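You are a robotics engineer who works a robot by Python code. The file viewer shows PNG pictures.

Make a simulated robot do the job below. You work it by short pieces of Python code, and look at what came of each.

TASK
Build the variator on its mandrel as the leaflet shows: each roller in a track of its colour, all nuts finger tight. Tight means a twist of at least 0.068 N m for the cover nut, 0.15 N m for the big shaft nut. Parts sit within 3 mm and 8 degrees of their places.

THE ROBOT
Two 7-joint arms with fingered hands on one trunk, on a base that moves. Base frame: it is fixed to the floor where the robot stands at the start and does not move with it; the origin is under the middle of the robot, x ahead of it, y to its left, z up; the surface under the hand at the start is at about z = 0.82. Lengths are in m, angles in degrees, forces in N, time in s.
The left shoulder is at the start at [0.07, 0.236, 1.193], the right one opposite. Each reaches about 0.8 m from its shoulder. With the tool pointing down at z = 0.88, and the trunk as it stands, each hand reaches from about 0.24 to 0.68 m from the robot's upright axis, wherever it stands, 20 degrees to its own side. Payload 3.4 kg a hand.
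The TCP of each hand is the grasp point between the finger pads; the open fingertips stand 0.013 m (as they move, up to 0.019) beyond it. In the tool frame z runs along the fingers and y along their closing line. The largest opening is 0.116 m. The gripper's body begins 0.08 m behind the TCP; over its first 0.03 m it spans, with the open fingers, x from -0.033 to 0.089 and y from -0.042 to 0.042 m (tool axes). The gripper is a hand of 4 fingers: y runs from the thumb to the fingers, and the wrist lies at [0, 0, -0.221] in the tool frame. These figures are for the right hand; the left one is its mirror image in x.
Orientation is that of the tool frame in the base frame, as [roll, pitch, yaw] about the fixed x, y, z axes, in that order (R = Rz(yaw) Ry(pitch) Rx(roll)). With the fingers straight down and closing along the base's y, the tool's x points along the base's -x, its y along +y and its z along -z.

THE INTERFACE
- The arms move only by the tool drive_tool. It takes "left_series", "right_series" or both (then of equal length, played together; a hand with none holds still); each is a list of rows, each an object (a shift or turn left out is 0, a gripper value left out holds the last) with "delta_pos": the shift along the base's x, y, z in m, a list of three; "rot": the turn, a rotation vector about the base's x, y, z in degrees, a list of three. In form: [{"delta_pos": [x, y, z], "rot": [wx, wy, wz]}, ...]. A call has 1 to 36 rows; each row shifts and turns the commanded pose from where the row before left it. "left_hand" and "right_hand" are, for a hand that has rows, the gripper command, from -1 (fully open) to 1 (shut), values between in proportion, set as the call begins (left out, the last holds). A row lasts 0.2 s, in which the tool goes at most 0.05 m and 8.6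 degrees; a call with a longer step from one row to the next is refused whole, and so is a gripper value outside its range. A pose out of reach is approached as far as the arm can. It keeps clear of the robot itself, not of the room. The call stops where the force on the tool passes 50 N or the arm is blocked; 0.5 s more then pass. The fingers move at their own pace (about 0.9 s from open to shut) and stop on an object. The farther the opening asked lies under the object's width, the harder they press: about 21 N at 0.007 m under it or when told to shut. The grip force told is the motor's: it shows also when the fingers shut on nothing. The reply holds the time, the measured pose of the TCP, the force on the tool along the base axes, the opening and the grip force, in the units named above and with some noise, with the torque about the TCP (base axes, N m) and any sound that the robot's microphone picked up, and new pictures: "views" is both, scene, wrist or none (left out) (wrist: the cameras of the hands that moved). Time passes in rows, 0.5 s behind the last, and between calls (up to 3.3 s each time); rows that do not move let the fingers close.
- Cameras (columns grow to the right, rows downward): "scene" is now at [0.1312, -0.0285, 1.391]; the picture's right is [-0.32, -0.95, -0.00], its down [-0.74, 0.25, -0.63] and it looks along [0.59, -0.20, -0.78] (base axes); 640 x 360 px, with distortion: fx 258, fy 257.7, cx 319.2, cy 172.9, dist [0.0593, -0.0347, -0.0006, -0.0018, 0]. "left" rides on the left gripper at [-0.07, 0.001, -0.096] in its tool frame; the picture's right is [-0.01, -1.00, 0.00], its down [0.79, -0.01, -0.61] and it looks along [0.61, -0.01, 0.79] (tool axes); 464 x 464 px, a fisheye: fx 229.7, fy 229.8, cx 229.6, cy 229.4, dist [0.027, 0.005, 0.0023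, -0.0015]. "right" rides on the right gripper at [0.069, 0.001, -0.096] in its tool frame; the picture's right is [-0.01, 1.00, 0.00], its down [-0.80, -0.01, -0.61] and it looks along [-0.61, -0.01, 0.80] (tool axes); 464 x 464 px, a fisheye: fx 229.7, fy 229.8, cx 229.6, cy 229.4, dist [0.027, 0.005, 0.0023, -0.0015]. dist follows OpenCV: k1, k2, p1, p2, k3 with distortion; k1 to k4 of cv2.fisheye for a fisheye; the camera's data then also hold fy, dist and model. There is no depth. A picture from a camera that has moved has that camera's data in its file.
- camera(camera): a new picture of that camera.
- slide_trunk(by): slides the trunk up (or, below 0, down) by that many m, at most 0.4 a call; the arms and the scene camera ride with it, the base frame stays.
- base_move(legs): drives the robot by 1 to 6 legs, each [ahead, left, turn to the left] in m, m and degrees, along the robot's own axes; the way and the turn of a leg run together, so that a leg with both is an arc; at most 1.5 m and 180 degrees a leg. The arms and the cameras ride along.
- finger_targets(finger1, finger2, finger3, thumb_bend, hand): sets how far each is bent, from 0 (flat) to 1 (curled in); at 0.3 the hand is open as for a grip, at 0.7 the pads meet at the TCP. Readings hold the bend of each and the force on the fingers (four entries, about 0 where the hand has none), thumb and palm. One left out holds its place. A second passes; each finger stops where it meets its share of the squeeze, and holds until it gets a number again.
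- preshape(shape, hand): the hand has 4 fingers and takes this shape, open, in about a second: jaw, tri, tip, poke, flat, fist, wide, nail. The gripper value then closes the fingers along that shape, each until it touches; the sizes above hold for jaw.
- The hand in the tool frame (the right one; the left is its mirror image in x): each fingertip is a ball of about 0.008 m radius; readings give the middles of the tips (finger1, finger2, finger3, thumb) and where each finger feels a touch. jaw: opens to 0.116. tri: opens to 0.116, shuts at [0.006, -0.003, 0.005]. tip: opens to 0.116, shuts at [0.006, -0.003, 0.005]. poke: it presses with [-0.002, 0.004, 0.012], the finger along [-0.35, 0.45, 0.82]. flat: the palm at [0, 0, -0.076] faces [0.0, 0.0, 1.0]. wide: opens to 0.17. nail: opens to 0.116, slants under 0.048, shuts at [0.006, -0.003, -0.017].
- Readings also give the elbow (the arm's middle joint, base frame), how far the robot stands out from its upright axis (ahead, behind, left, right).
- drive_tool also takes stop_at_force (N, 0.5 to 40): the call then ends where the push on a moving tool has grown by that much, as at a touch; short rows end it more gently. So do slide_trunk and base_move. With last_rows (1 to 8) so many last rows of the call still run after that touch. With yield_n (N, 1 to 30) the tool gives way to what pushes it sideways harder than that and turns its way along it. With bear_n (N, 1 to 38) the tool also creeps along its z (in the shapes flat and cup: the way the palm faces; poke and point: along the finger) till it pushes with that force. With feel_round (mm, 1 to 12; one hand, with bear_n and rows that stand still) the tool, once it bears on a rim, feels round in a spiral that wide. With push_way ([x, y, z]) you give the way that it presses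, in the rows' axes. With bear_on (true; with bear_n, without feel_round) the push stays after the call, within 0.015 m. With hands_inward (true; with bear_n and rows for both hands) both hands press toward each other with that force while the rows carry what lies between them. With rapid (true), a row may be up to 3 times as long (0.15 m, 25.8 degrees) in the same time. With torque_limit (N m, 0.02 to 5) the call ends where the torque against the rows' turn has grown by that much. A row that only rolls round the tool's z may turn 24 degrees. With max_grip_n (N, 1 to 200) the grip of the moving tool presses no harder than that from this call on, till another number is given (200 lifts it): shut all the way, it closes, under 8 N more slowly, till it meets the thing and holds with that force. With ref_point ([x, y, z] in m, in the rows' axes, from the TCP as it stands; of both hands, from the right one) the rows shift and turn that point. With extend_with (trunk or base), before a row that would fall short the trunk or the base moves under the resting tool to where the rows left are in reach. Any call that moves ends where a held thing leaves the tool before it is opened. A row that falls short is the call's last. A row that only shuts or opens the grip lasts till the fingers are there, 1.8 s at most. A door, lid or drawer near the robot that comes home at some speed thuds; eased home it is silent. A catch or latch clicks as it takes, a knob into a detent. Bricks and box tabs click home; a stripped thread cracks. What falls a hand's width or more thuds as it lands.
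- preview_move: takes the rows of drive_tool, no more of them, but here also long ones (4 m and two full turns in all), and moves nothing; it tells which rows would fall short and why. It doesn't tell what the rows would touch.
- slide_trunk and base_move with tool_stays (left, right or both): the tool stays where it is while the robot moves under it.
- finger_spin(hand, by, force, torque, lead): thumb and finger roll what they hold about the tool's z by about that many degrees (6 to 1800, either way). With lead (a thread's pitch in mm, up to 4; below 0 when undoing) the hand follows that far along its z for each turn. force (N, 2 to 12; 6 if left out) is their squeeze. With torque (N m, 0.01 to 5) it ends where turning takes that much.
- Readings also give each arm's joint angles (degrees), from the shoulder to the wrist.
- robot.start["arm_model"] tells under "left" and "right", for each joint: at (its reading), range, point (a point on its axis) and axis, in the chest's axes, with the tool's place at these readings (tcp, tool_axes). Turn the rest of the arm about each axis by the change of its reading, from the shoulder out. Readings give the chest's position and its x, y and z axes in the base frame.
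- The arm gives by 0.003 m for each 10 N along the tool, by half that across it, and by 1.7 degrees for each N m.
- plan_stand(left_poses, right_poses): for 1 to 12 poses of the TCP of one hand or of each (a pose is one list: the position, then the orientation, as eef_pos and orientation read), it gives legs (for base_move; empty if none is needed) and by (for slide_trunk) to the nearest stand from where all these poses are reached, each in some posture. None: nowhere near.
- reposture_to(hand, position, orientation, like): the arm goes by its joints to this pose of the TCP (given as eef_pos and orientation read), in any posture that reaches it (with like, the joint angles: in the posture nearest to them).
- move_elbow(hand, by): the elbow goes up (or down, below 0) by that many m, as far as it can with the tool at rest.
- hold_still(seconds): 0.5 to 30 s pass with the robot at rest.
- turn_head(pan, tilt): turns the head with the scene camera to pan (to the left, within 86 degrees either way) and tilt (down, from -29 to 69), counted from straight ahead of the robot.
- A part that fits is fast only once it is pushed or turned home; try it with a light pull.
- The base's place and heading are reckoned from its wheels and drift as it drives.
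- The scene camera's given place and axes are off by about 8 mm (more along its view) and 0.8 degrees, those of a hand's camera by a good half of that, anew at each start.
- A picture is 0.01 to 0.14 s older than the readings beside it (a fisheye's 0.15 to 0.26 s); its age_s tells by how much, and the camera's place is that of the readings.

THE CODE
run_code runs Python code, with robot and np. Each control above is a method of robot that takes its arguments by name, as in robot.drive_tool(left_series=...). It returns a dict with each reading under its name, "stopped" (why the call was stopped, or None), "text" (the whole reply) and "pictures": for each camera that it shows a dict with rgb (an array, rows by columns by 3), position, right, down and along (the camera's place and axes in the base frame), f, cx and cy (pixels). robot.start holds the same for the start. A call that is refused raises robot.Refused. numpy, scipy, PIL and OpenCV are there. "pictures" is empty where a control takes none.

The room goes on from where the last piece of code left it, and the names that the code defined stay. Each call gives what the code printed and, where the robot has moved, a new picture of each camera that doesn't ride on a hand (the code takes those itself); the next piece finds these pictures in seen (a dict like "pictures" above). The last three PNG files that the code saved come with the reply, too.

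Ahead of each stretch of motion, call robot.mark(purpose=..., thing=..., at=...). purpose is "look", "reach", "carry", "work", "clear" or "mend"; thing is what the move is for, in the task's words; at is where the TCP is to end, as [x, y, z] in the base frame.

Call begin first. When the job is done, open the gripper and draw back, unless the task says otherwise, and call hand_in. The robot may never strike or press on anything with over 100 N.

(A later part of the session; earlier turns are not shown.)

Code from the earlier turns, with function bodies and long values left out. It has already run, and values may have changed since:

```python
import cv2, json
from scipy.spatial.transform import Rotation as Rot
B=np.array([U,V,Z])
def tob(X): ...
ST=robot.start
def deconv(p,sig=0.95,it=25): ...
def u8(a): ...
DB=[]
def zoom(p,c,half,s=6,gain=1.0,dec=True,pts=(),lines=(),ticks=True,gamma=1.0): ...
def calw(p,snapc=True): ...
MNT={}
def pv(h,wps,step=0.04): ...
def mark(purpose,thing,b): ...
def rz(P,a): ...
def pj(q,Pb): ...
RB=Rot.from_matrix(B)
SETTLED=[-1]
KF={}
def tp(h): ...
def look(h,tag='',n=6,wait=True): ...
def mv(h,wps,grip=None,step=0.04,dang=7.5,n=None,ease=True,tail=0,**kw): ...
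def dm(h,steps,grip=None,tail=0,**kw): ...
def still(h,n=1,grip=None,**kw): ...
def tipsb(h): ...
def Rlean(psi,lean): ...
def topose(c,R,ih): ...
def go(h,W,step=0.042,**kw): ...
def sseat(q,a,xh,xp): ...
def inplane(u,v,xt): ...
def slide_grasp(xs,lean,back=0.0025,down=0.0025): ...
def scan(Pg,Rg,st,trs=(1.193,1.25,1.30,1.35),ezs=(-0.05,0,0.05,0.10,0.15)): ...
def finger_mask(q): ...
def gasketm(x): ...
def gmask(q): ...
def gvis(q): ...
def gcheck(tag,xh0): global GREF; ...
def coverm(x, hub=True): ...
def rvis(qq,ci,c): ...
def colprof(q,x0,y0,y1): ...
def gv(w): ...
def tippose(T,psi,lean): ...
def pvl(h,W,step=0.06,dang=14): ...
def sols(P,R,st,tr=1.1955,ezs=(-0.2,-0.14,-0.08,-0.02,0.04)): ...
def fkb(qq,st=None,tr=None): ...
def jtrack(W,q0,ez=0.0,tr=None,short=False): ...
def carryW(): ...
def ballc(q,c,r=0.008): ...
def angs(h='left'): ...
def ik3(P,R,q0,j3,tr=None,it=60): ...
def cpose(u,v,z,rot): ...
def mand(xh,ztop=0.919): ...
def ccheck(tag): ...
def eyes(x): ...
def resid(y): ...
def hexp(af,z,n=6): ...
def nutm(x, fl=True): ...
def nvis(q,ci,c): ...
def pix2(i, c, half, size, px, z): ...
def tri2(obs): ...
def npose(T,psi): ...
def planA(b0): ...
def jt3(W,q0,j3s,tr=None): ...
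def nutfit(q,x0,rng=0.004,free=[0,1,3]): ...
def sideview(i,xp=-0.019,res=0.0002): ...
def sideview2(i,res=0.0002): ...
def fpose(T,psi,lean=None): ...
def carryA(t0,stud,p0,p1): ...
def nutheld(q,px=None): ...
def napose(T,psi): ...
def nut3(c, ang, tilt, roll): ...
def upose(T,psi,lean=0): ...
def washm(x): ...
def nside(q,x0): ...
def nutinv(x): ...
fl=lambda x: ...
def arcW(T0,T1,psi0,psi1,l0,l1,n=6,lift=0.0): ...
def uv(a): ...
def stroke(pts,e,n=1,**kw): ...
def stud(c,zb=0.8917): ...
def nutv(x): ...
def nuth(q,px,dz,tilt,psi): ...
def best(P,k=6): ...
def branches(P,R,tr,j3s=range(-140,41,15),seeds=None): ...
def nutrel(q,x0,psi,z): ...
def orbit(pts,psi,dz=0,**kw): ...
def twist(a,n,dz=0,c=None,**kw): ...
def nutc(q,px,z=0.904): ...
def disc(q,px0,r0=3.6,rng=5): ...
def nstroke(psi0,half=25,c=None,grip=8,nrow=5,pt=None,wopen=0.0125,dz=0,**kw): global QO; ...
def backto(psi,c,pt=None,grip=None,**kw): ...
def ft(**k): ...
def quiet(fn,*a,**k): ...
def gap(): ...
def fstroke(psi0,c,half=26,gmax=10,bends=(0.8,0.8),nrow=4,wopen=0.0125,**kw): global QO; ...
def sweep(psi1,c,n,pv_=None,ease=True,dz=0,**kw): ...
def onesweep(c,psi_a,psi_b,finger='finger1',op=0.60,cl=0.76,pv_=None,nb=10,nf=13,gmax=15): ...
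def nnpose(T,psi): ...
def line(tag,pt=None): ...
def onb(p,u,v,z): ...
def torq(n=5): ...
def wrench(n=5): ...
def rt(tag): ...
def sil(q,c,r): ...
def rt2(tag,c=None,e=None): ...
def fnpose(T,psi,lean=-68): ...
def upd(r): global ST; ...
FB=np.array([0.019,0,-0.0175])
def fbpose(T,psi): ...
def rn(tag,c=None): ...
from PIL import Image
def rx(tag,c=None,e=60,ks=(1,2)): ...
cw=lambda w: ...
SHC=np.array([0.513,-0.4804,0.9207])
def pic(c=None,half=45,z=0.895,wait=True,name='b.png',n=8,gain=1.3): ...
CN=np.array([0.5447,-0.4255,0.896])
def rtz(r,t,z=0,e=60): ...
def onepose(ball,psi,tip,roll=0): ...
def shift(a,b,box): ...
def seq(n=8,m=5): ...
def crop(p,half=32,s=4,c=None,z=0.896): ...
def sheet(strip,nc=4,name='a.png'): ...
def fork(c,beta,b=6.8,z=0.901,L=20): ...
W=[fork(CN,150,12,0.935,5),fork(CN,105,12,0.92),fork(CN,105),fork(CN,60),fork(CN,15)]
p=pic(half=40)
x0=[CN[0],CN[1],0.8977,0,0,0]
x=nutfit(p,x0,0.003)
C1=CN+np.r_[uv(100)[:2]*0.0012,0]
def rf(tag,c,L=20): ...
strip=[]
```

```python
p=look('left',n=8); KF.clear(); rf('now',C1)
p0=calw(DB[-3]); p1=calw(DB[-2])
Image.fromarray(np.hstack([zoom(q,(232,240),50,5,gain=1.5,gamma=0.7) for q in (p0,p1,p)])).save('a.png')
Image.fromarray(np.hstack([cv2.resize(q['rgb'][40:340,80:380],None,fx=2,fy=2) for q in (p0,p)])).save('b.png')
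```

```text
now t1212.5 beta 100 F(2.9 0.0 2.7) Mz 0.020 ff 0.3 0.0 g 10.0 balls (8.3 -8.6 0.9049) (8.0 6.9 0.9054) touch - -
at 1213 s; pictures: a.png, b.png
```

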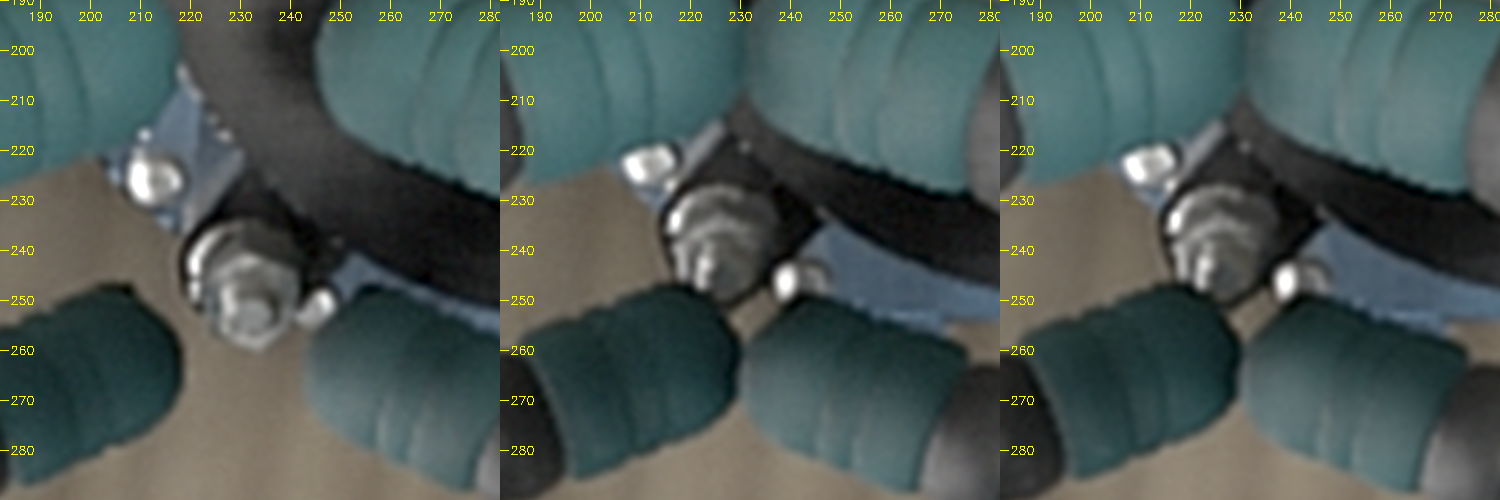

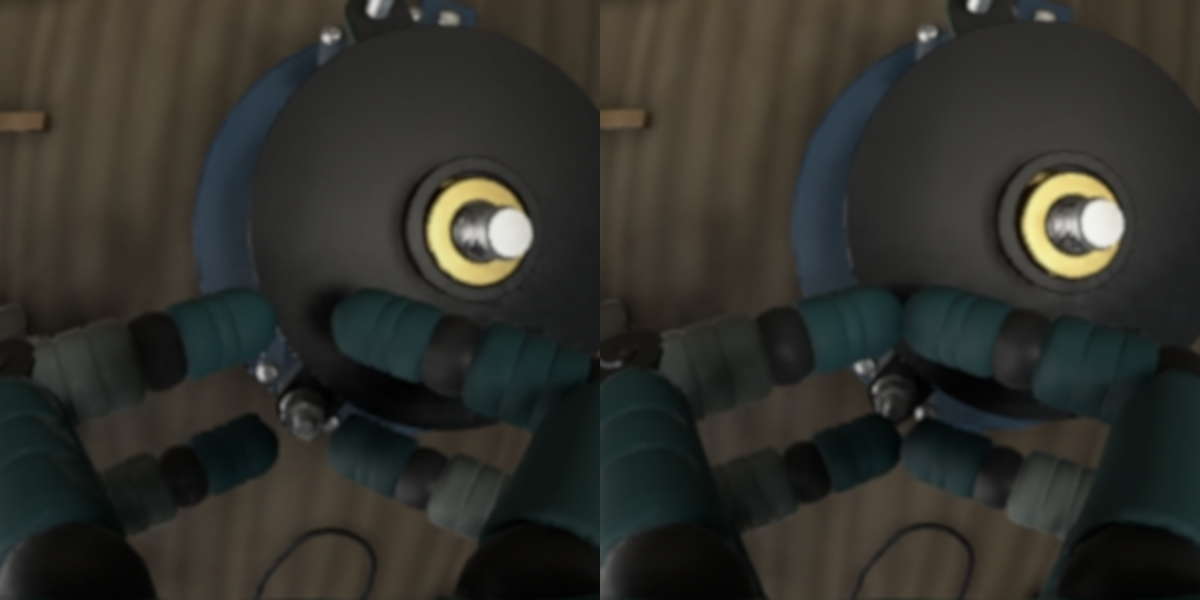

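```python
def bsz(beta,b,s,z): return np.r_[uv(beta)[:2]*b+uv(beta+90)[:2]*s,z]*1e-3
def shot(strip,half=30,s=7):
    SETTLED[0]=ST['t']; p=look('left',n=4); strip.append(zoom(p,(231,250),half,s,gain=1.7,gamma=0.65,ticks=True,dec=True)); return p
C1=C1+bsz(100,-1.9,-2.6,0); strip=[]
quiet(dm,'left',[(bsz(100,0,-2.2,0),0,1)],grip=cw(0.003),tail=3,max_grip_n=3); KF.clear(); rf('ease',C1); shot(strip)
quiet(dm,'left',[(bsz(100,-3,0,-2),0,2)],tail=3); KF.clear(); rf('push',C1); shot(strip)
sheet(strip,2)
```

```text
ease t1213.6 beta 100 F(1.7 1.1 2.1) Mz -0.004 ff 0.1 0.4 g 0.1 balls (10.3 -11.1 0.9022) (9.3 8.5 0.9020) touch - (3.1 5.4 0.8958) 
push t1214.7 beta 100 F(5.6 2.3 0.6) Mz -0.026 ff 0.0 0.1 g 0.1 balls (8.2 -10.3 0.9002) (8.0 9.8 0.9015) touch - -
at 1215 s; pictures: scene, a.png
```

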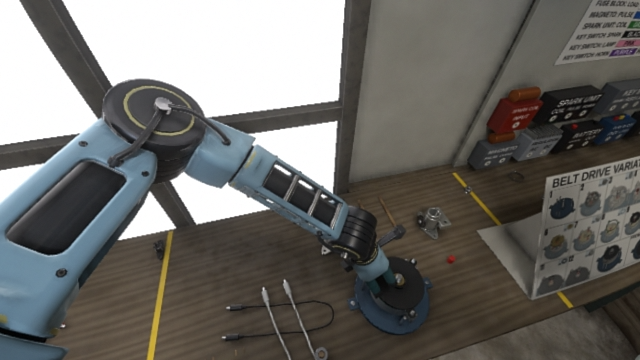

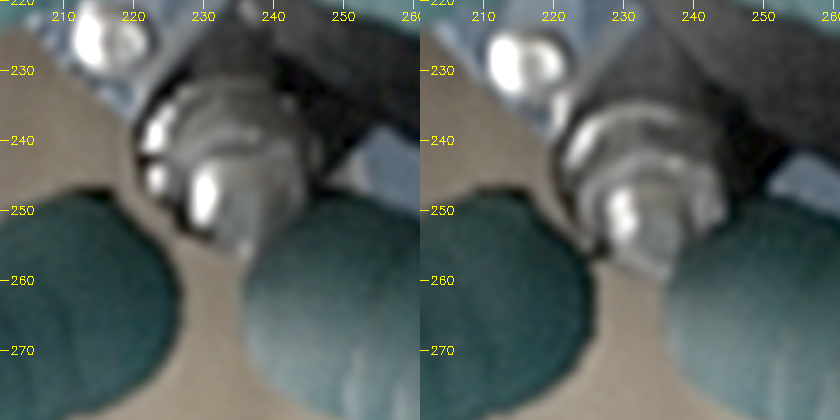

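```python
print([ (p['id'],p['st']['t']) for p in DB[-7:]])
Q=[calw(DB[i]) for i in (-5,-3,-2,-1)]
def ortho(q,z,c,half=0.09,res=0.0002):
    g=np.arange(-half,half,res); U,V=np.meshgrid(g,g); P=np.c_[c[0]-V.ravel(),c[1]-U.ravel(),np.full(U.size,z)]; px=pj(q,P).astype(np.float32).reshape(U.shape+(2,))
    return u8(255*np.clip(1.6*cv2.remap(q['rgbf'],px[...,0],px[...,1],cv2.INTER_CUBIC)/255,0,1)**0.7)
ims=[]
for q in Q:
    im=ortho(q,0.8948,(0.525,-0.46),0.075,0.00022).copy(); s=lambda P:(int((-(P[1]+0.46)+0.075)/0.00022*16),int((-(P[0]-0.525)+0.075)/0.00022*16))
    cv2.circle(im,s(SHC),int(0.056/0.00022*16),(0,255,0),1,cv2.LINE_AA,4); cv2.circle(im,s(CN),int(0.0064/0.00022*16),(0,255,0),1,cv2.LINE_AA,4); ims.append(im)
sheet(ims,2)
```

```text
[(457, 1202.1), (458, 1209.2), (459, 1210.7), (460, 1212.5), (461, 1212.5), (462, 1213.6), (463, 1214.7)]
at 1215 s; pictures: a.png
```

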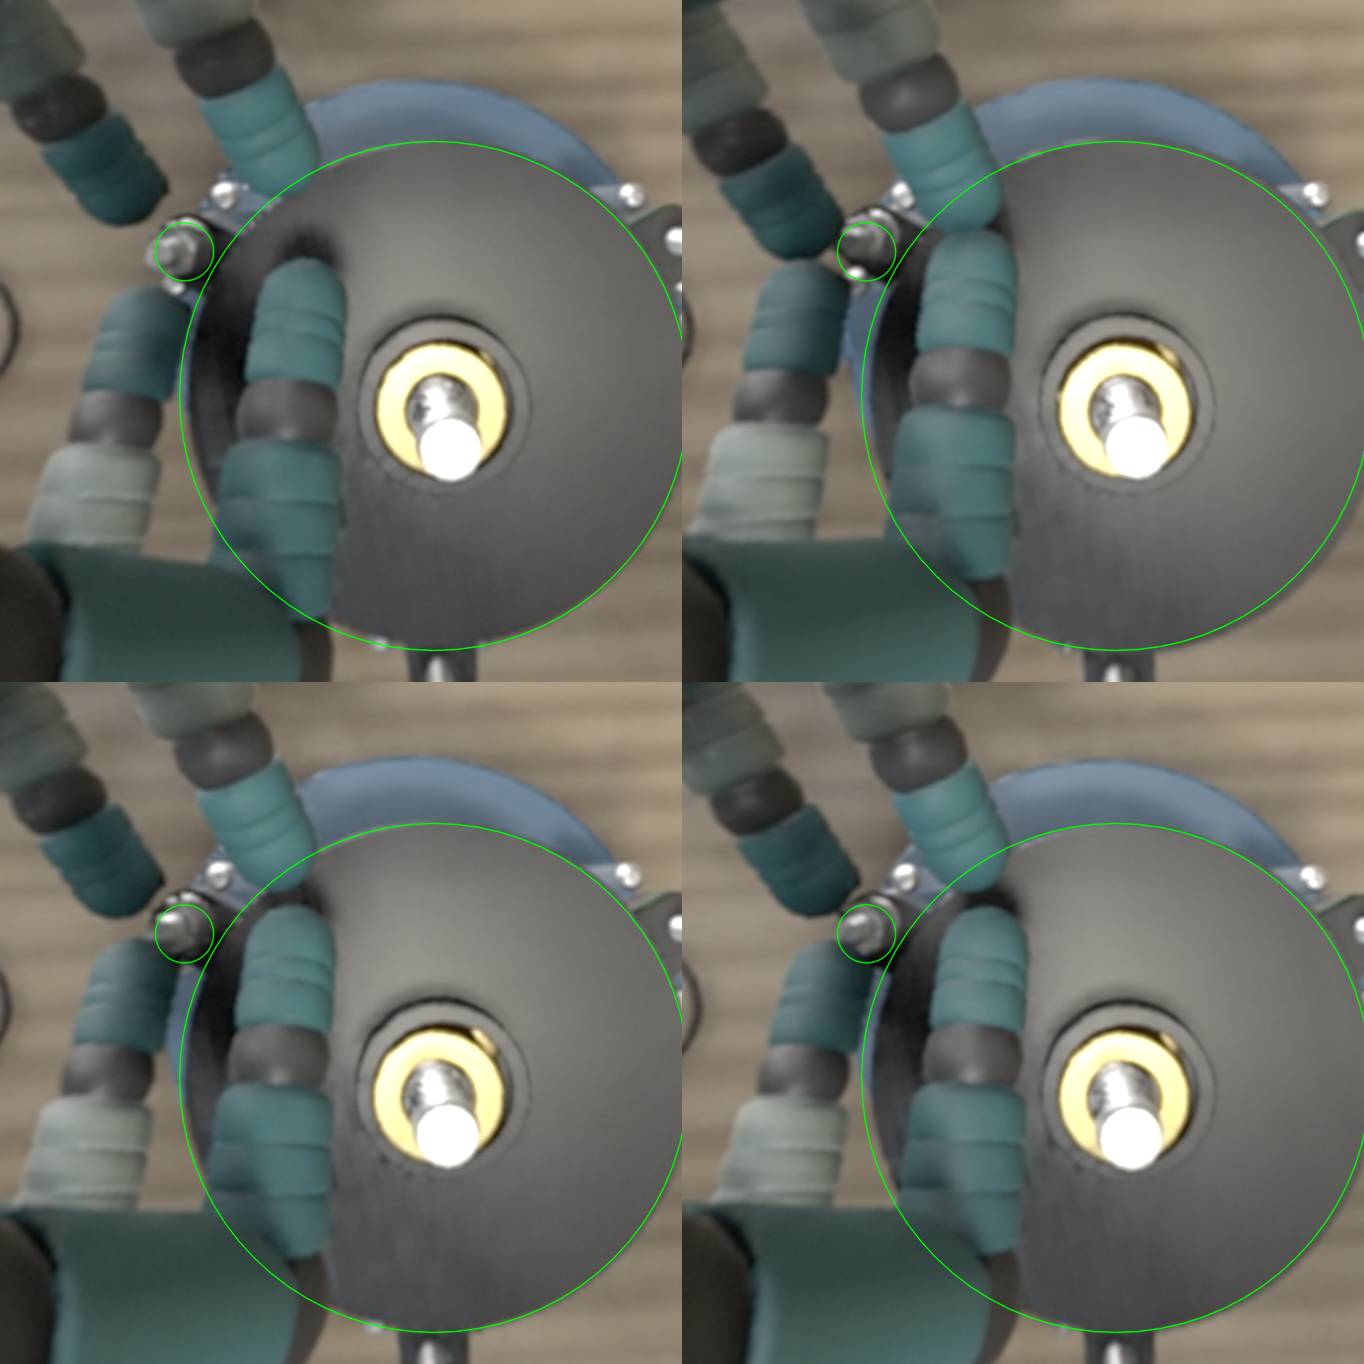

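```python
strip=[]
quiet(dm,'left',[(bsz(100,-1,1.2,-1),0,2)],grip=1.0,tail=3,max_grip_n=6); KF.clear(); rf('sq6',C1); shot(strip)
quiet(dm,'left',[(bsz(100,-1,0,-1.5),0,2)],grip=1.0,tail=3,max_grip_n=12); KF.clear(); rf('sq12',C1); shot(strip)
sheet(strip,2)
```

```text
sq6 t1216.9 beta 100 F(9.1 1.4 7.9) Mz 0.038 ff 0.1 0.0 g 6.2 balls (7.9 -7.9 0.9026) (8.1 8.2 0.9033) touch - - 
sq12 t1218.6 beta 100 F(7.8 -0.6 12.8) Mz 0.013 ff 0.1 1.7 g 12.1 balls (6.3 -8.1 0.9015) (7.4 6.9 0.9042) touch - (2.3 3.0 0.8978)
at 1219 s; pictures: scene, a.png
```

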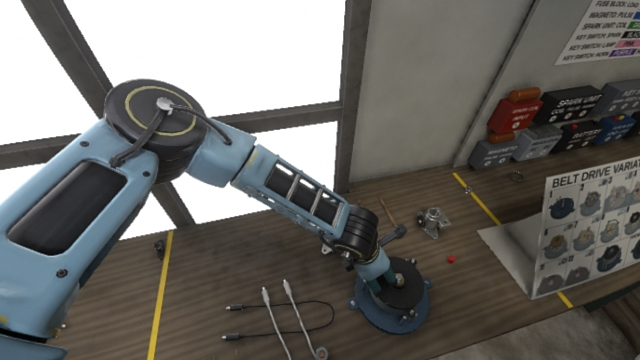

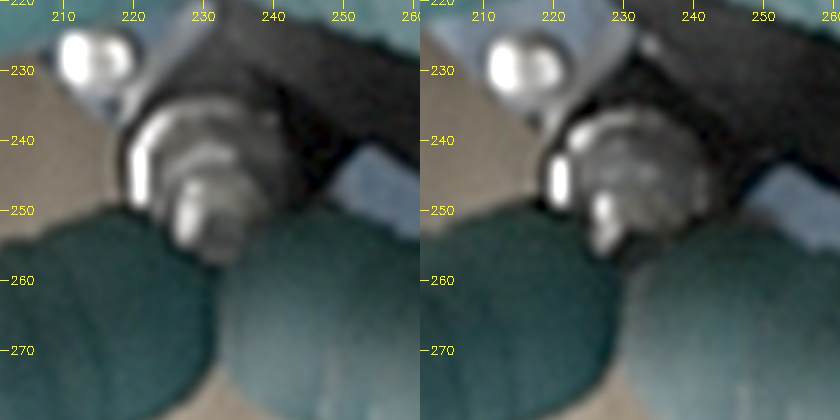

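```python
def ortho(q,z,c,half=0.09,res=0.0002,gain=1.6,gm=0.7):
    g=np.arange(-half,half-res/2,res); U,V=np.meshgrid(g,g); P=np.c_[c[0]-V.ravel(),c[1]-U.ravel(),np.full(U.size,z)]; px=pj(q,P).astype(np.float32).reshape(U.shape+(2,))
    return u8(255*np.clip(gain*cv2.remap(q['rgbf'],px[...,0],px[...,1],cv2.INTER_CUBIC)/255,0,1)**gm)
ims=[];last=None
for p in DB[335:]:
    if p.get('cam')!='left' or p['st']['t']==last or 'rgbf' not in p: continue
    last=p['st']['t']; q=calw(p)
    tips=np.array(p['st']['left_fingertips']); 
    im=ortho(q,0.8977,CN,0.011,0.00014).copy(); cv2.putText(im,'%d %.0f'%(p['id'],last),(2,12),0,0.45,(255,255,0),1); ims.append(im)
print(len(ims))
sheet(ims[:60],10,'a.png'); sheet(ims[60:],10,'b.png')
```

```text
122
at 1219 s; pictures: a.png, b.png
```

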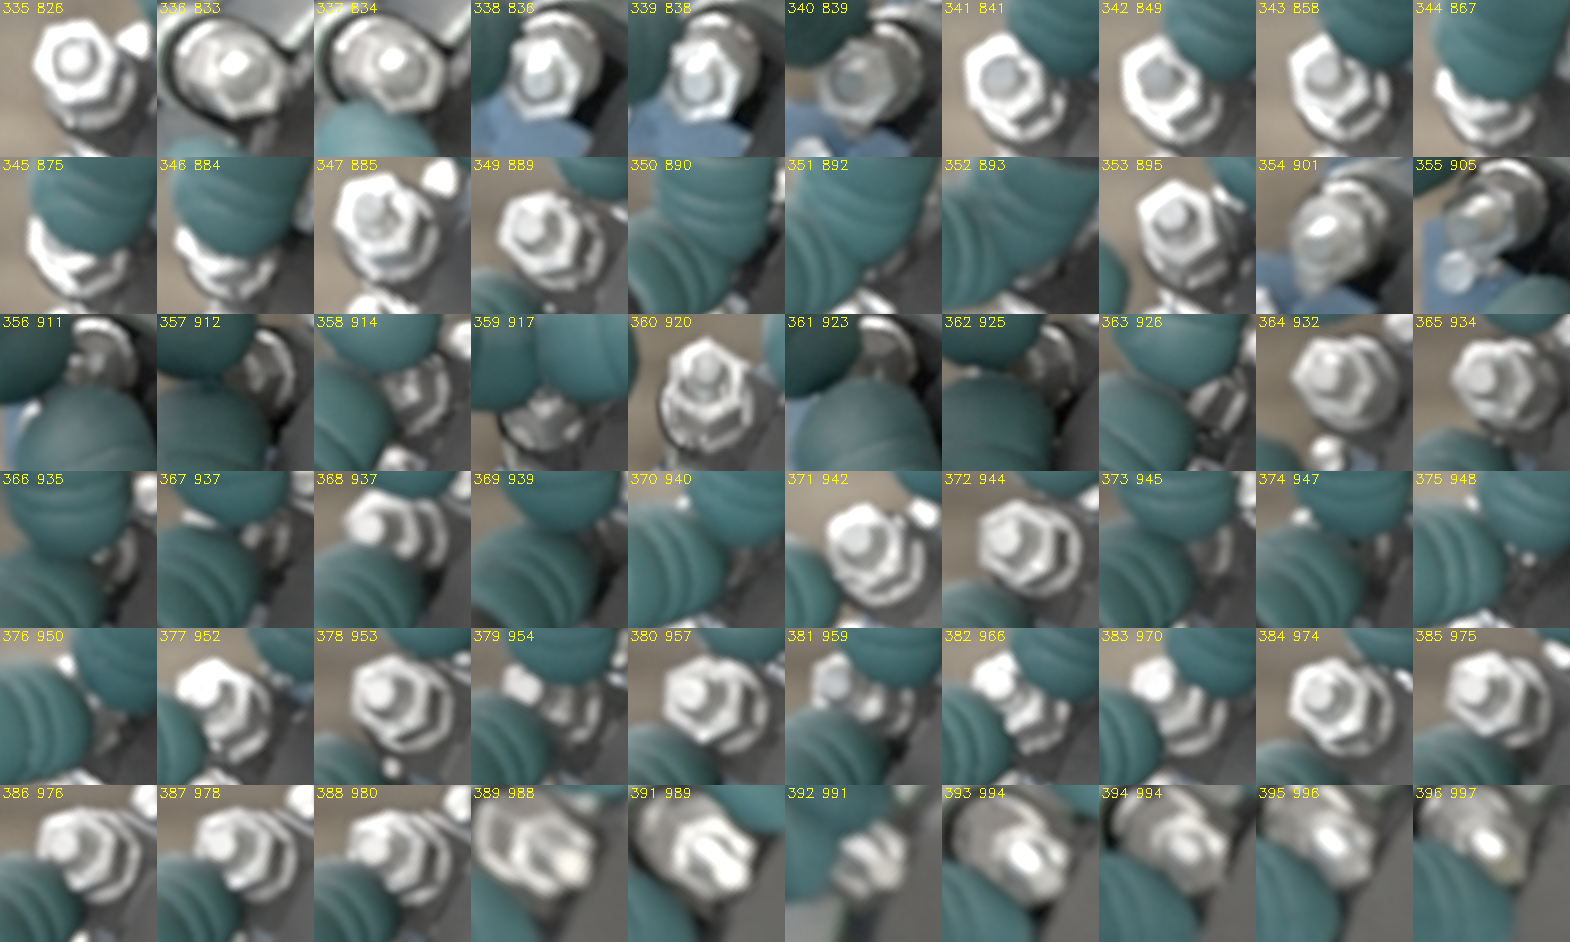

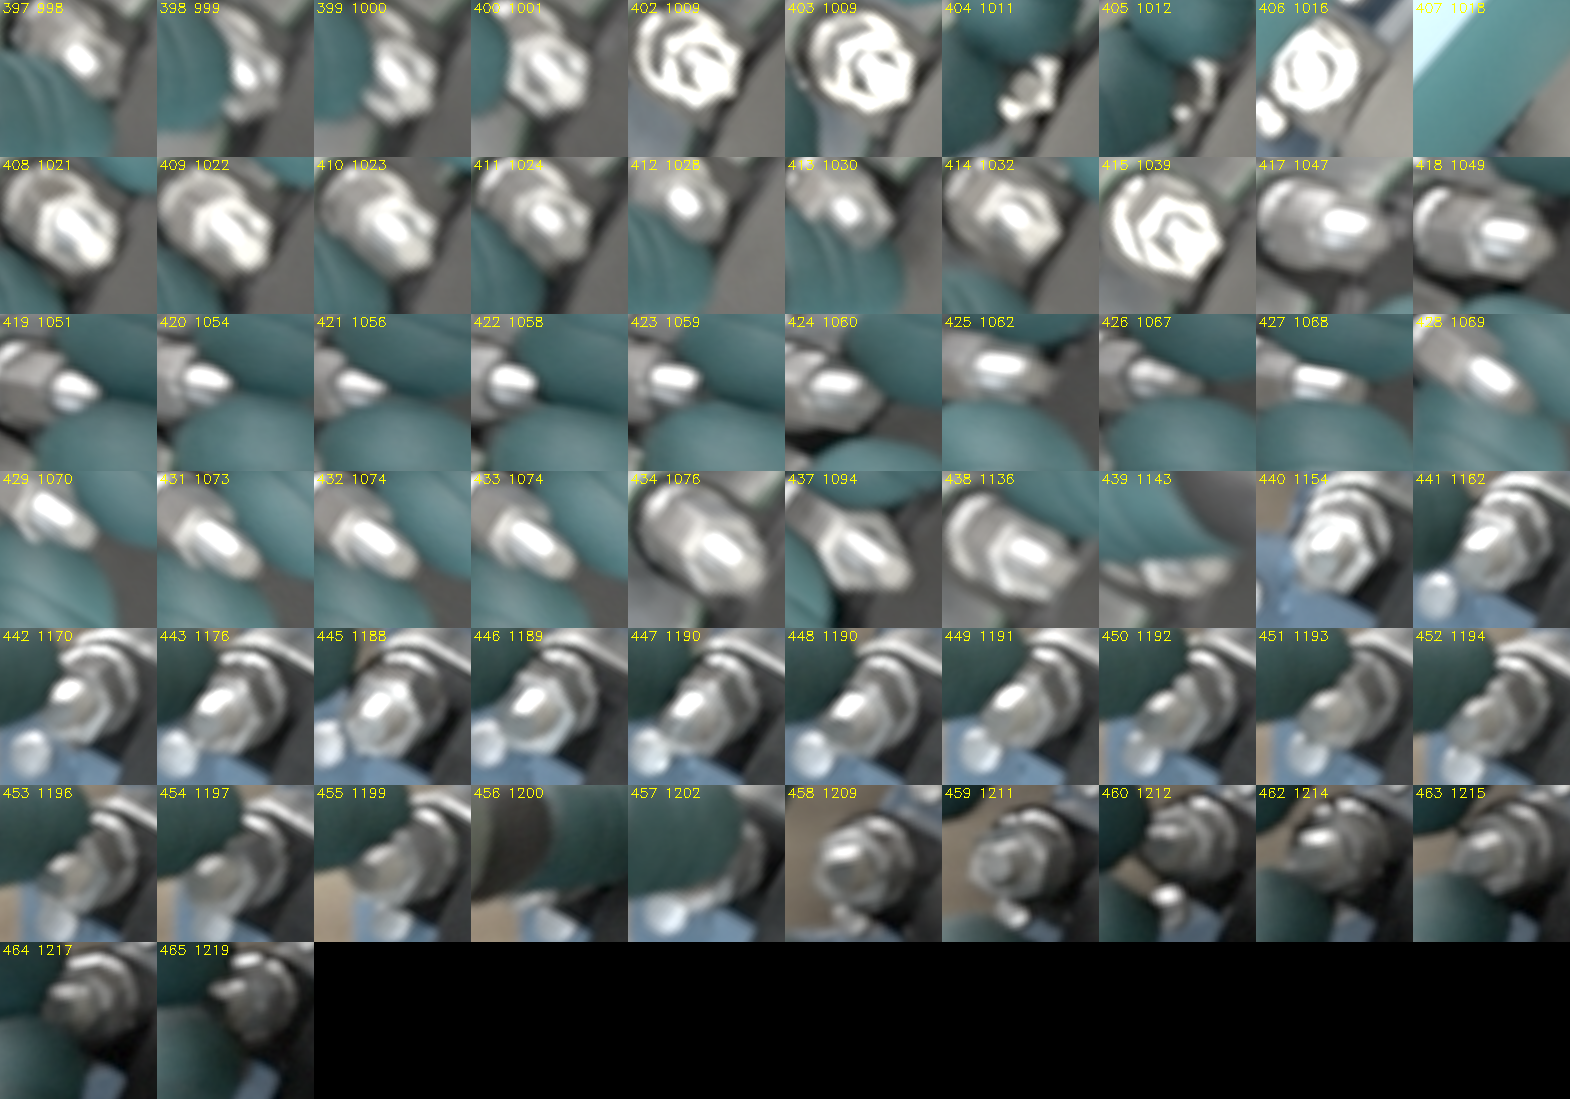

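```python
last=None
for p in DB[300:]:
    st=p.get('st',{})
    if p.get('cam')!='left' or st['t']==last: continue
    last=st['t']; q=calw(p)
    R=Rot.from_euler('xyz',st['left_orientation'],degrees=True); T=np.array(st['left_fingertips'])
    m,Mm_=MNT['left']
    Rc=np.array([q['right'],q['down'],q['along']]).T; Rt=Rc@Mm_.as_matrix().T; Pt=np.asarray(q['position'])-Rt@np.asarray(m)
    tb=(Pt+T@Rt.T)@B.T-np.r_[CN[:2],0]
    F=(Rt@R.inv().apply(st.get('left_mean force',st['left_contact_force'])))@B.T; ff=st['left_finger forces']; ff=[ff[0],ff[1],ff[2],ff[4]]
    D=np.hypot(tb[:,0],tb[:,1]); ks=[k for k in range(4) if D[k]<0.0165 and tb[k,2]<0.912]
    if not ks: continue
    print(p['id'],'%.0f'%last,st['left_shape'][:4],'L%.0f'%np.degrees(np.arccos(-Rt[2,2])),'F(%.1f %.1f %.1f)'%(F@uv(60),F@uv(150),F[2]),'g%.0f'%st['left_gripper_force'],' '.join('f%d D%.1f a%.0f z%.1f ff%.1f|'%(k+1,D[k]*1e3,(np.degrees(np.arctan2(tb[k,1],tb[k,0]))-60+180)%360-180,(tb[k,2]-0.89)*1e3,ff[k]) for k in ks))
```

```text
.2 ff0.4|
328 810 tip L0 F(0.2 0.0 1.7) g0 f4 D14.6 a42 z21.1 ff0.1|
329 812 tip L0 F(0.9 0.7 -1.0) g0 f1 D16.1 a-56 z15.8 ff0.1| f4 D13.9 a107 z15.3 ff0.0|
330 812 fing L0 F(-1.5 2.8 0.1) g13 f1 D15.6 a-58 z15.6 ff9.9| f4 D5.9 a89 z18.6 ff15.8|
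331 814 fing L0 F(2.2 5.9 0.8) g13 f1 D13.9 a-82 z15.2 ff10.3| f4 D7.6 a68 z18.3 ff16.8|
332 817 tip L0 F(-0.6 0.3 0.1) g0 f1 D14.6 a-57 z15.5 ff0.1| f4 D15.0 a104 z15.1 ff0.1|
333 821 fing L1 F(4.3 1.0 6.4) g6 f1 D7.0 a-92 z19.0 ff3.8| f4 D4.9 a33 z19.7 ff7.8|
334 824 fing L1 F(0.0 -0.2 0.0) g0 f1 D14.4 a-107 z16.6 ff0.2|
336 833 fing L1 F(0.4 -0.3 -1.5) g0 f1 D16.5 a111 z15.8 ff0.1|
337 834 fing L1 F(-0.0 0.4 0.1) g0 f1 D10.9 a112 z14.3 ff1.5|
338 836 fing L1 F(2.5 2.0 0.1) g1 f1 D12.7 a14 z14.1 ff2.8|
339 838 fing L1 F(3.0 1.6 0.1) g2 f1 D12.7 a14 z14.1 ff3.3|
340 839 fing L1 F(3.9 1.0 0.1) g1 f1 D12.8 a-15 z15.0 ff2.9|
341 841 fing L1 F(0.4 -3.1 -0.5) g1 f1 D11.6 a-91 z15.5 ff2.5|
342 849 fing L1 F(-0.9 -3.7 -0.3) g2 f1 D10.2 a-93 z15.4 ff3.3|
343 858 fing L1 F(0.9 -5.7 -1.0) g2 f1 D11.8 a-87 z16.0 ff4.4|
344 867 fing L1 F(0.6 -2.7 3.7) g3 f1 D4.0 a-82 z20.7 ff5.8|
345 875 fing L1 F(0.3 -2.3 1.8) g2 f1 D5.1 a-88 z18.9 ff4.4|
346 884 fing L1 F(0.7 -3.3 4.6) g4 f1 D5.1 a-70 z19.6 ff6.8|
349 889 tip L0 F(0.3 -0.7 -0.2) g0 f1 D15.0 a-76 z10.6 ff0.1| f4 D15.2 a75 z9.9 ff0.0|
350 890 tip L0 F(1.7 0.6 10.6) g9 f1 D5.4 a-50 z13.0 ff0.0| f4 D6.7 a43 z10.4 ff0.1|
351 892 tip L0 F(0.2 1.3 11.0) g9 f1 D4.9 a-64 z19.5 ff1.6| f4 D7.5 a50 z17.9 ff0.2|
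352 893 tip L0 F(-1.6 0.2 4.8) g7 f1 D2.3 a-76 z19.8 ff0.0| f4 D7.3 a43 z18.3 ff0.0|
353 895 tip L1 F(0.0 0.2 0.3) g0 f4 D15.9 a52 z15.7 ff0.0|
355 905 nail L0 F(-0.7 0.9 3.5) g0 f4 D14.4 a145 z17.7 ff1.2|
356 911 nail L0 F(-0.0 -0.0 1.1) g5 f1 D11.2 a-20 z19.5 ff4.9| f4 D6.4 a127 z20.8 ff4.8|
357 912 nail L0 F(-1.7 1.0 0.7) g8 f1 D10.9 a-41 z19.1 ff6.3| f4 D6.7 a96 z20.5 ff7.5|
358 914 nail L0 F(1.4 2.5 1.9) g7 f1 D10.4 a-65 z19.5 ff6.0| f4 D7.8 a63 z20.9 ff8.7|
359 917 nail L0 F(3.0 3.4 4.5) g8 f4 D9.3 a-2 z21.2 ff12.3|
360 920 nail L0 F(0.2 -0.2 0.1) g0 f1 D16.2 a-129 z20.6 ff0.0|
361 923 nail L0 F(-0.1 1.1 2.8) g5 f1 D10.3 a-10 z18.0 ff6.1| f4 D6.1 a121 z17.8 ff6.3|
362 925 nail L1 F(0.5 0.6 3.4) g5 f1 D12.8 a-39 z18.9 ff0.5| f4 D6.6 a80 z17.9 ff0.1|
363 926 nail L1 F(1.3 3.5 5.8) g5 f1 D8.2 a-76 z19.3 ff0.1| f4 D7.5 a70 z18.3 ff0.1|
365 934 tip L0 F(-0.1 -0.0 -0.5) g0 f4 D12.3 a90 z14.3 ff0.0|
366 935 tip L1 F(1.6 1.3 6.6) g5 f1 D6.5 a-58 z19.9 ff0.0| f4 D7.3 a89 z18.6 ff0.2|
367 937 tip L1 F(2.8 3.9 14.5) g5 f1 D10.6 a-56 z18.1 ff0.1| f4 D5.4 a54 z18.4 ff0.2|
368 937 tip L1 F(0.9 1.5 2.0) g0 f1 D15.8 a-65 z16.1 ff0.1| f4 D8.6 a84 z17.1 ff0.2|
369 939 tip L1 F(3.1 -0.0 15.4) g5 f1 D11.5 a-77 z19.2 ff0.1| f4 D3.3 a71 z17.2 ff0.0|
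370 940 tip L2 F(-2.3 2.9 15.8) g5 f1 D12.3 a-90 z17.3 ff0.0| f4 D4.4 a46 z17.1 ff0.0|
371 942 tip L1 F(-0.6 0.3 2.0) g0 f4 D12.7 a58 z15.9 ff0.0|
372 944 tip L1 F(-0.1 0.2 0.4) g0 f4 D13.8 a87 z13.2 ff0.1|
373 945 tip L1 F(3.0 0.6 10.8) g4 f1 D11.2 a-64 z17.6 ff0.4| f4 D6.7 a65 z20.0 ff0.0|
374 947 tip L1 F(0.4 -0.2 13.7) g4 f1 D10.8 a-71 z16.4 ff0.0| f4 D5.6 a63 z18.4 ff0.2|
375 948 tip L2 F(-1.1 0.2 15.9) g4 f1 D11.0 a-95 z16.3 ff0.0| f4 D6.1 a29 z18.2 ff0.0|
376 950 tip L2 F(0.1 2.0 16.2) g4 f1 D10.9 a-98 z16.0 ff0.0| f4 D6.6 a32 z17.5 ff0.0|
377 952 tip L1 F(-0.7 -0.6 2.8) g0 f1 D16.2 a-97 z15.3 ff0.0| f4 D14.9 a52 z16.0 ff0.1|
378 953 tip L1 F(0.2 0.1 0.3) g0 f1 D16.4 a-76 z14.0 ff0.0| f4 D14.3 a78 z14.8 ff0.1|
379 954 tip L1 F(2.8 0.5 8.3) g4 f1 D10.9 a-68 z16.0 ff0.2| f4 D8.8 a54 z16.8 ff0.4|
380 957 tip L1 F(0.1 -0.1 0.1) g0 f1 D15.3 a-74 z14.5 ff0.1| f4 D12.5 a80 z13.6 ff0.0|
381 959 tip L1 F(3.0 0.3 9.6) g3 f1 D12.3 a-74 z12.2 ff0.2| f4 D9.7 a70 z11.9 ff0.1|
382 966 tip L1 F(6.5 -1.5 10.7) g4 f1 D11.8 a-84 z12.5 ff0.0| f4 D10.2 a41 z10.8 ff0.0|
383 970 tip L1 F(3.5 -0.0 6.6) g4 f1 D11.5 a-79 z11.6 ff0.2| f4 D11.0 a40 z11.5 ff0.2|
384 974 tip L1 F(0.0 0.7 0.6) g0 f1 D16.3 a-82 z9.3 ff0.0| f4 D14.1 a78 z9.4 ff0.1|
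385 975 tip L1 F(0.6 1.6 2.7) g0 f4 D10.7 a80 z11.3 ff0.0|
386 976 tip L1 F(0.9 2.3 3.5) g0 f4 D10.3 a55 z12.5 ff0.0|
387 978 tip L1 F(1.3 2.0 4.4) g0 f4 D10.9 a63 z13.3 ff0.0|
388 980 tip L1 F(1.9 2.9 4.0) g0 f4 D9.9 a66 z14.3 ff0.0|
391 989 tip L74 F(0.0 -0.1 0.1) g0 f3 D15.1 a55 z5.0 ff0.0|
393 994 tip L74 F(0.4 0.6 0.1) g0 f3 D12.8 a55 z6.9 ff0.0|
394 994 tip L74 F(1.2 1.3 -0.1) g0 f3 D11.9 a44 z8.1 ff0.1|
395 996 tip L74 F(1.8 2.2 0.4) g0 f3 D12.3 a35 z6.1 ff0.0|
396 997 tip L74 F(4.4 2.6 3.6) g0 f3 D9.0 a40 z5.3 ff0.1|
397 998 tip L74 F(4.9 4.9 4.4) g0 f3 D7.7 a39 z7.3 ff0.0|
398 999 tip L74 F(7.6 2.7 3.6) g0 f3 D13.8 a7 z6.4 ff1.1|
405 1012 nail L68 F(3.7 0.1 5.6) g5 f3 D15.4 a13 z13.7 ff2.7|
408 1021 tip L74 F(0.3 0.0 0.1) g0 f3 D15.2 a63 z3.5 ff0.1|
409 1022 tip L74 F(0.3 0.8 0.3) g0 f3 D14.4 a63 z3.1 ff0.1|
410 1023 tip L74 F(2.0 1.2 3.2) g0 f3 D12.7 a53 z4.6 ff0.1|
411 1024 tip L74 F(4.0 1.9 5.2) g0 f3 D13.3 a40 z3.7 ff0.0|
412 1028 tip L74 F(5.8 3.9 8.6) g0 f3 D10.4 a39 z3.2 ff0.1|
413 1030 tip L74 F(2.7 3.9 4.8) g0 f3 D5.9 a56 z3.6 ff2.5|
414 1032 tip L74 F(0.0 0.2 0.1) g0 f3 D16.0 a49 z15.4 ff0.1|
418 1049 nail L0 F(-0.3 -0.1 -0.0) g0 f2 D16.4 a123 z18.6 ff0.0| f3 D14.7 a-86 z17.4 ff0.0|
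419 1051 nail L1 F(2.4 -0.9 3.6) g8 f2 D8.6 a132 z20.5 ff0.0| f3 D6.5 a-98 z19.3 ff0.0|
420 1054 nail L1 F(4.1 -1.8 10.5) g8 f2 D9.5 a123 z19.1 ff2.9| f3 D7.4 a-84 z18.3 ff3.8|
421 1056 nail L1 F(3.7 -3.3 12.9) g8 f2 D10.3 a120 z16.8 ff2.8| f3 D7.6 a-91 z15.9 ff4.8|
422 1058 nail L1 F(6.4 -1.5 15.6) g16 f2 D9.8 a124 z18.1 ff0.0| f3 D5.5 a-97 z19.1 ff3.8|
423 1059 nail L1 F(5.9 -3.4 22.8) g8 f2 D9.2 a130 z16.8 ff0.4| f3 D6.8 a-93 z18.7 ff10.0|
424 1060 nail L0 F(1.2 -0.1 6.5) g0 f2 D14.4 a123 z17.8 ff0.1| f3 D6.3 a-95 z20.5 ff0.0|
425 1062 nail L1 F(1.1 0.4 10.1) g0 f2 D9.4 a116 z12.5 ff0.0| f3 D13.1 a-72 z10.8 ff0.0|
426 1067 nail L1 F(5.1 -0.6 9.7) g6 f2 D7.6 a128 z17.1 ff0.0| f3 D9.8 a-78 z17.2 ff0.1|
427 1068 nail L1 F(5.4 -0.1 10.8) g6 f2 D9.9 a121 z13.9 ff1.5| f3 D9.3 a-80 z13.9 ff1.8|
428 1069 nail L0 F(-9.0 -3.4 2.1) g6 f2 D9.3 a135 z11.9 ff0.0| f3 D11.0 a-124 z14.8 ff0.1|
429 1070 nail L0 F(-7.0 -2.4 6.6) g6 f2 D9.4 a117 z8.0 ff0.0| f3 D13.6 a-118 z10.9 ff1.3|
431 1073 nail L1 F(-7.2 -1.9 7.5) g6 f2 D12.5 a114 z9.8 ff0.1| f3 D11.7 a-129 z13.2 ff0.0|
432 1074 nail L1 F(-6.7 -1.8 7.4) g6 f2 D12.5 a114 z9.8 ff0.0| f3 D11.7 a-129 z13.2 ff0.1|
433 1074 nail L1 F(-7.4 -2.1 7.5) g6 f2 D12.5 a114 z9.9 ff0.1| f3 D11.7 a-129 z13.3 ff0.1|
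437 1094 nail L1 F(9.2 0.4 7.4) g3 f2 D11.8 a65 z7.9 ff0.0| f3 D11.7 a-76 z8.0 ff0.0|
438 1136 tip L0 F(1.8 -1.3 0.5) g0 f3 D10.9 a-110 z13.8 ff0.0|
439 1143 tip L0 F(3.2 -0.6 0.8) g0 f3 D8.9 a9 z11.6 ff0.1|
441 1162 fing L1 F(1.5 -0.2 1.8) g0 f1 D12.1 a20 z11.5 ff0.1|
442 1170 fing L1 F(2.5 -1.3 5.1) g0 f1 D10.8 a7 z17.2 ff0.2|
443 1176 fing L0 F(1.8 -1.1 0.8) g0 f1 D11.8 a7 z14.6 ff0.0|
445 1188 fing L0 F(0.1 -0.1 0.5) g0 f1 D14.2 a3 z14.4 ff0.0|
446 1189 fing L0 F(0.3 -0.5 0.1) g0 f1 D12.3 a6 z12.3 ff0.1|
447 1190 fing L0 F(1.4 -0.8 0.9) g0 f1 D12.4 a9 z13.2 ff0.1|
448 1190 fing L0 F(1.7 -1.0 1.7) g0 f1 D11.6 a6 z12.5 ff0.0|
449 1191 fing L0 F(2.7 -1.6 3.8) g0 f1 D10.4 a-2 z13.5 ff0.0|
450 1192 fing L1 F(3.6 -2.2 5.4) g0 f1 D8.8 a2 z12.2 ff0.0|
451 1193 fing L1 F(4.9 -2.8 5.0) g1 f1 D9.3 a-2 z13.0 ff1.8|
452 1194 fing L1 F(5.0 -2.2 4.3) g0 f1 D9.1 a4 z15.0 ff0.0|
453 1196 fing L1 F(5.3 -2.6 5.3) g0 f1 D9.3 a-1 z13.3 ff0.1|
454 1197 fing L1 F(4.6 -2.9 5.2) g0 f1 D10.0 a-2 z14.5 ff0.0|
455 1199 fing L1 F(4.4 -3.8 5.6) g1 f1 D10.3 a-7 z12.7 ff1.5|
456 1200 fing L1 F(1.1 -16.5 5.1) g0 f1 D7.3 a-127 z11.9 ff0.0|
460 1212 nail L20 F(2.2 1.9 2.7) g10 f2 D16.3 a6 z19.7 ff0.3| f3 D14.5 a66 z20.2 ff0.0|
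462 1214 nail L20 F(0.7 1.9 2.1) g0 f3 D13.5 a63 z16.8 ff0.4|
463 1215 nail L20 F(3.0 5.3 0.6) g0 f3 D13.0 a71 z16.3 ff0.1|
464 1217 nail L20 F(6.2 6.8 7.9) g6 f2 D15.6 a-5 z17.4 ff0.1| f3 D12.3 a65 z18.1 ff0.0|
465 1219 nail L20 F(6.4 4.4 12.9) g12 f2 D14.7 a-10 z16.4 ff0.1| f3 D11.2 a59 z19.0 ff1.7|
at 1219 s; pictures: none, as the robot has not moved
```

```python
def orb(c,ang,n=None,d=(0,0,0),**kw):
    n=n or int(np.ceil(abs(ang)/8.0)); b,R=tp('left'); arm=b-np.r_[c[:2],b[2]]; s=np.linspace(0,1,n+1)
    return quiet(dm,'left',[(rz(arm,ang*s[k+1])-rz(arm,ang*s[k])+np.asarray(d)/n,ang/n,1) for k in range(n)],**kw)
def nshot(strip,c=None,half=0.012,gain=2.2):
    c=CN if c is None else c; SETTLED[0]=ST['t']; p=look('left',n=4); q=deconv(p,0.85,10)
    im=ortho(q,0.8965,c,half,half/150,gain,0.7).copy(); cv2.putText(im,'%d %.0f'%(p['id'],ST['t']),(2,12),0,0.45,(255,255,0),1); strip.append(im); return p
strip=[]; nshot(strip)
PVT=CN+bsz(100,-0.5,-1.0,0)
for k in range(5):
    orb(PVT,-15,tail=3); KF.clear(); F=rf('o%d'%k,PVT); nshot(strip)
    if np.linalg.norm(F[:3])>32: break
sheet(strip,3)
```

```text
o0 t1219.7 beta 85 F(7.8 2.1 12.4) Mz 0.004 ff 0.2 8.4 g 12.3 balls (5.8 -10.8 0.9011) (7.0 4.2 0.9038) touch - (1.7 1.4 0.8980) 
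o1 t1220.8 beta 70 F(6.7 3.7 11.0) Mz -0.018 ff 0.1 5.9 g 12.4 balls (5.4 -10.0 0.8999) (5.7 4.7 0.9031) touch - (3.4 2.7 0.8957) 
o2 t1221.9 beta 55 F(4.7 4.8 12.4) Mz 0.032 ff 0.1 4.9 g 11.9 balls (5.8 -7.4 0.9009) (6.7 6.8 0.9026) touch - (3.0 2.8 0.8969) 
o3 t1223.3 beta 40 F(6.9 3.2 15.0) Mz -0.007 ff 0.0 0.4 g 5.2 balls (8.8 -8.1 0.9080) (7.3 6.3 0.9044) touch - (3.2 2.6 0.8989) 
o4 t1225.0 beta 25 F(6.1 4.9 13.9) Mz 0.031 ff 0.0 0.5 g 4.8 balls (9.5 -9.1 0.9037) (8.2 5.4 0.9031) touch - (4.5 0.6 0.8996)
at 1225 s; pictures: scene, a.png
```

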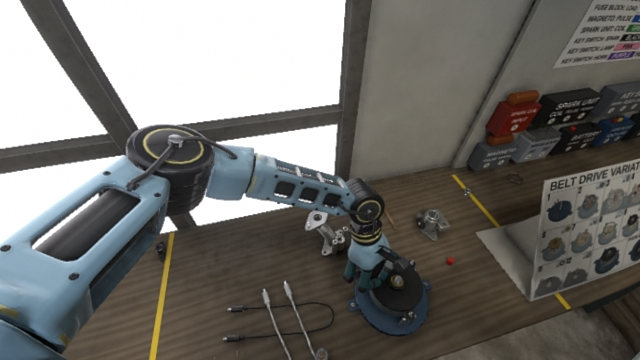

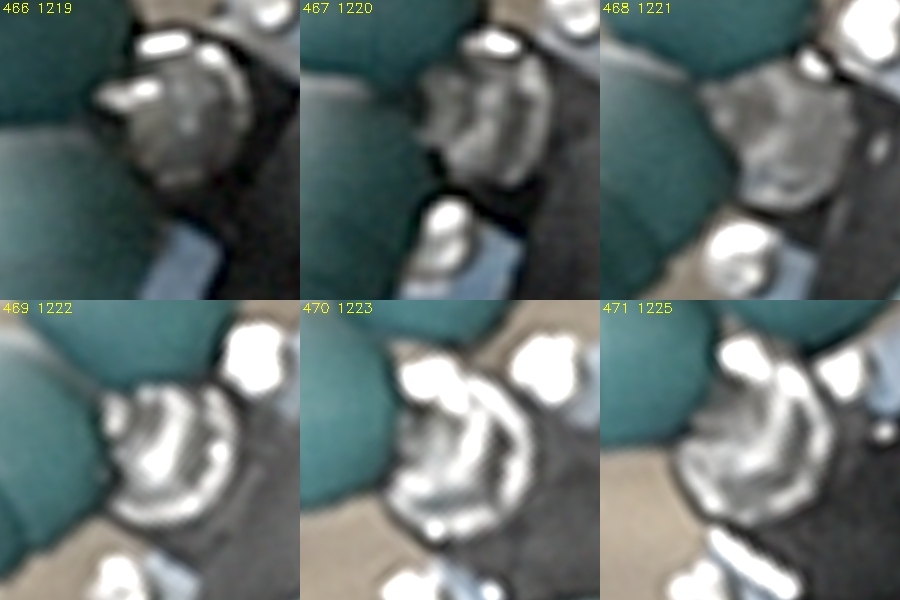

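```python
C3=np.array([0.5445,-0.5378,0.896])
mark('look','cover stud',fpose(np.r_[C3[:2],0.899],-60,0)[0])
quiet(dm,'left',[(bsz(25,4,0,8),0,1)],grip=cw(0.012))
quiet(mv,'left',[fork(CN,45,12,0.94,15)],tail=1); KF.clear()
pA=look('left',n=8)
upd(robot.preshape(shape='tip',hand='left')); KF.clear()
W=[fpose([0.547,-0.49,0.935],-95,0),fpose(np.r_[C3[:2],0.915],-60,0)]
go('left',W,grip=cw(0.014),tail=2,max_grip_n=4); KF.clear(); rx('over',C3,300)
p=pic(C3,half=40)
Image.fromarray(ortho(deconv(pA,0.85,10),0.8977,CN,0.012,0.00004,1.6)).save('a.png')
```

```text
preview left : left hand would fall short: row 10, 11 (row 10: the arm would meet the robot's body; short by 0.004 m and 3.0 degrees; the last pose is in reach with the trunk moved by -0.05 m; with extend_with the robot looks for a place from which the rows are in reach)
NOT MOVED
over t1228.9 yaw -135 F(0.5 0.3 0.3) Mz -0.067 ff [0.0, 0.0, 0.0, 0.1] g 0.0 f2(-35.3 75.4 0.9136) f3(-161.1 43.5 0.9140)
at 1229 s; pictures: scene, b.png, a.png
```

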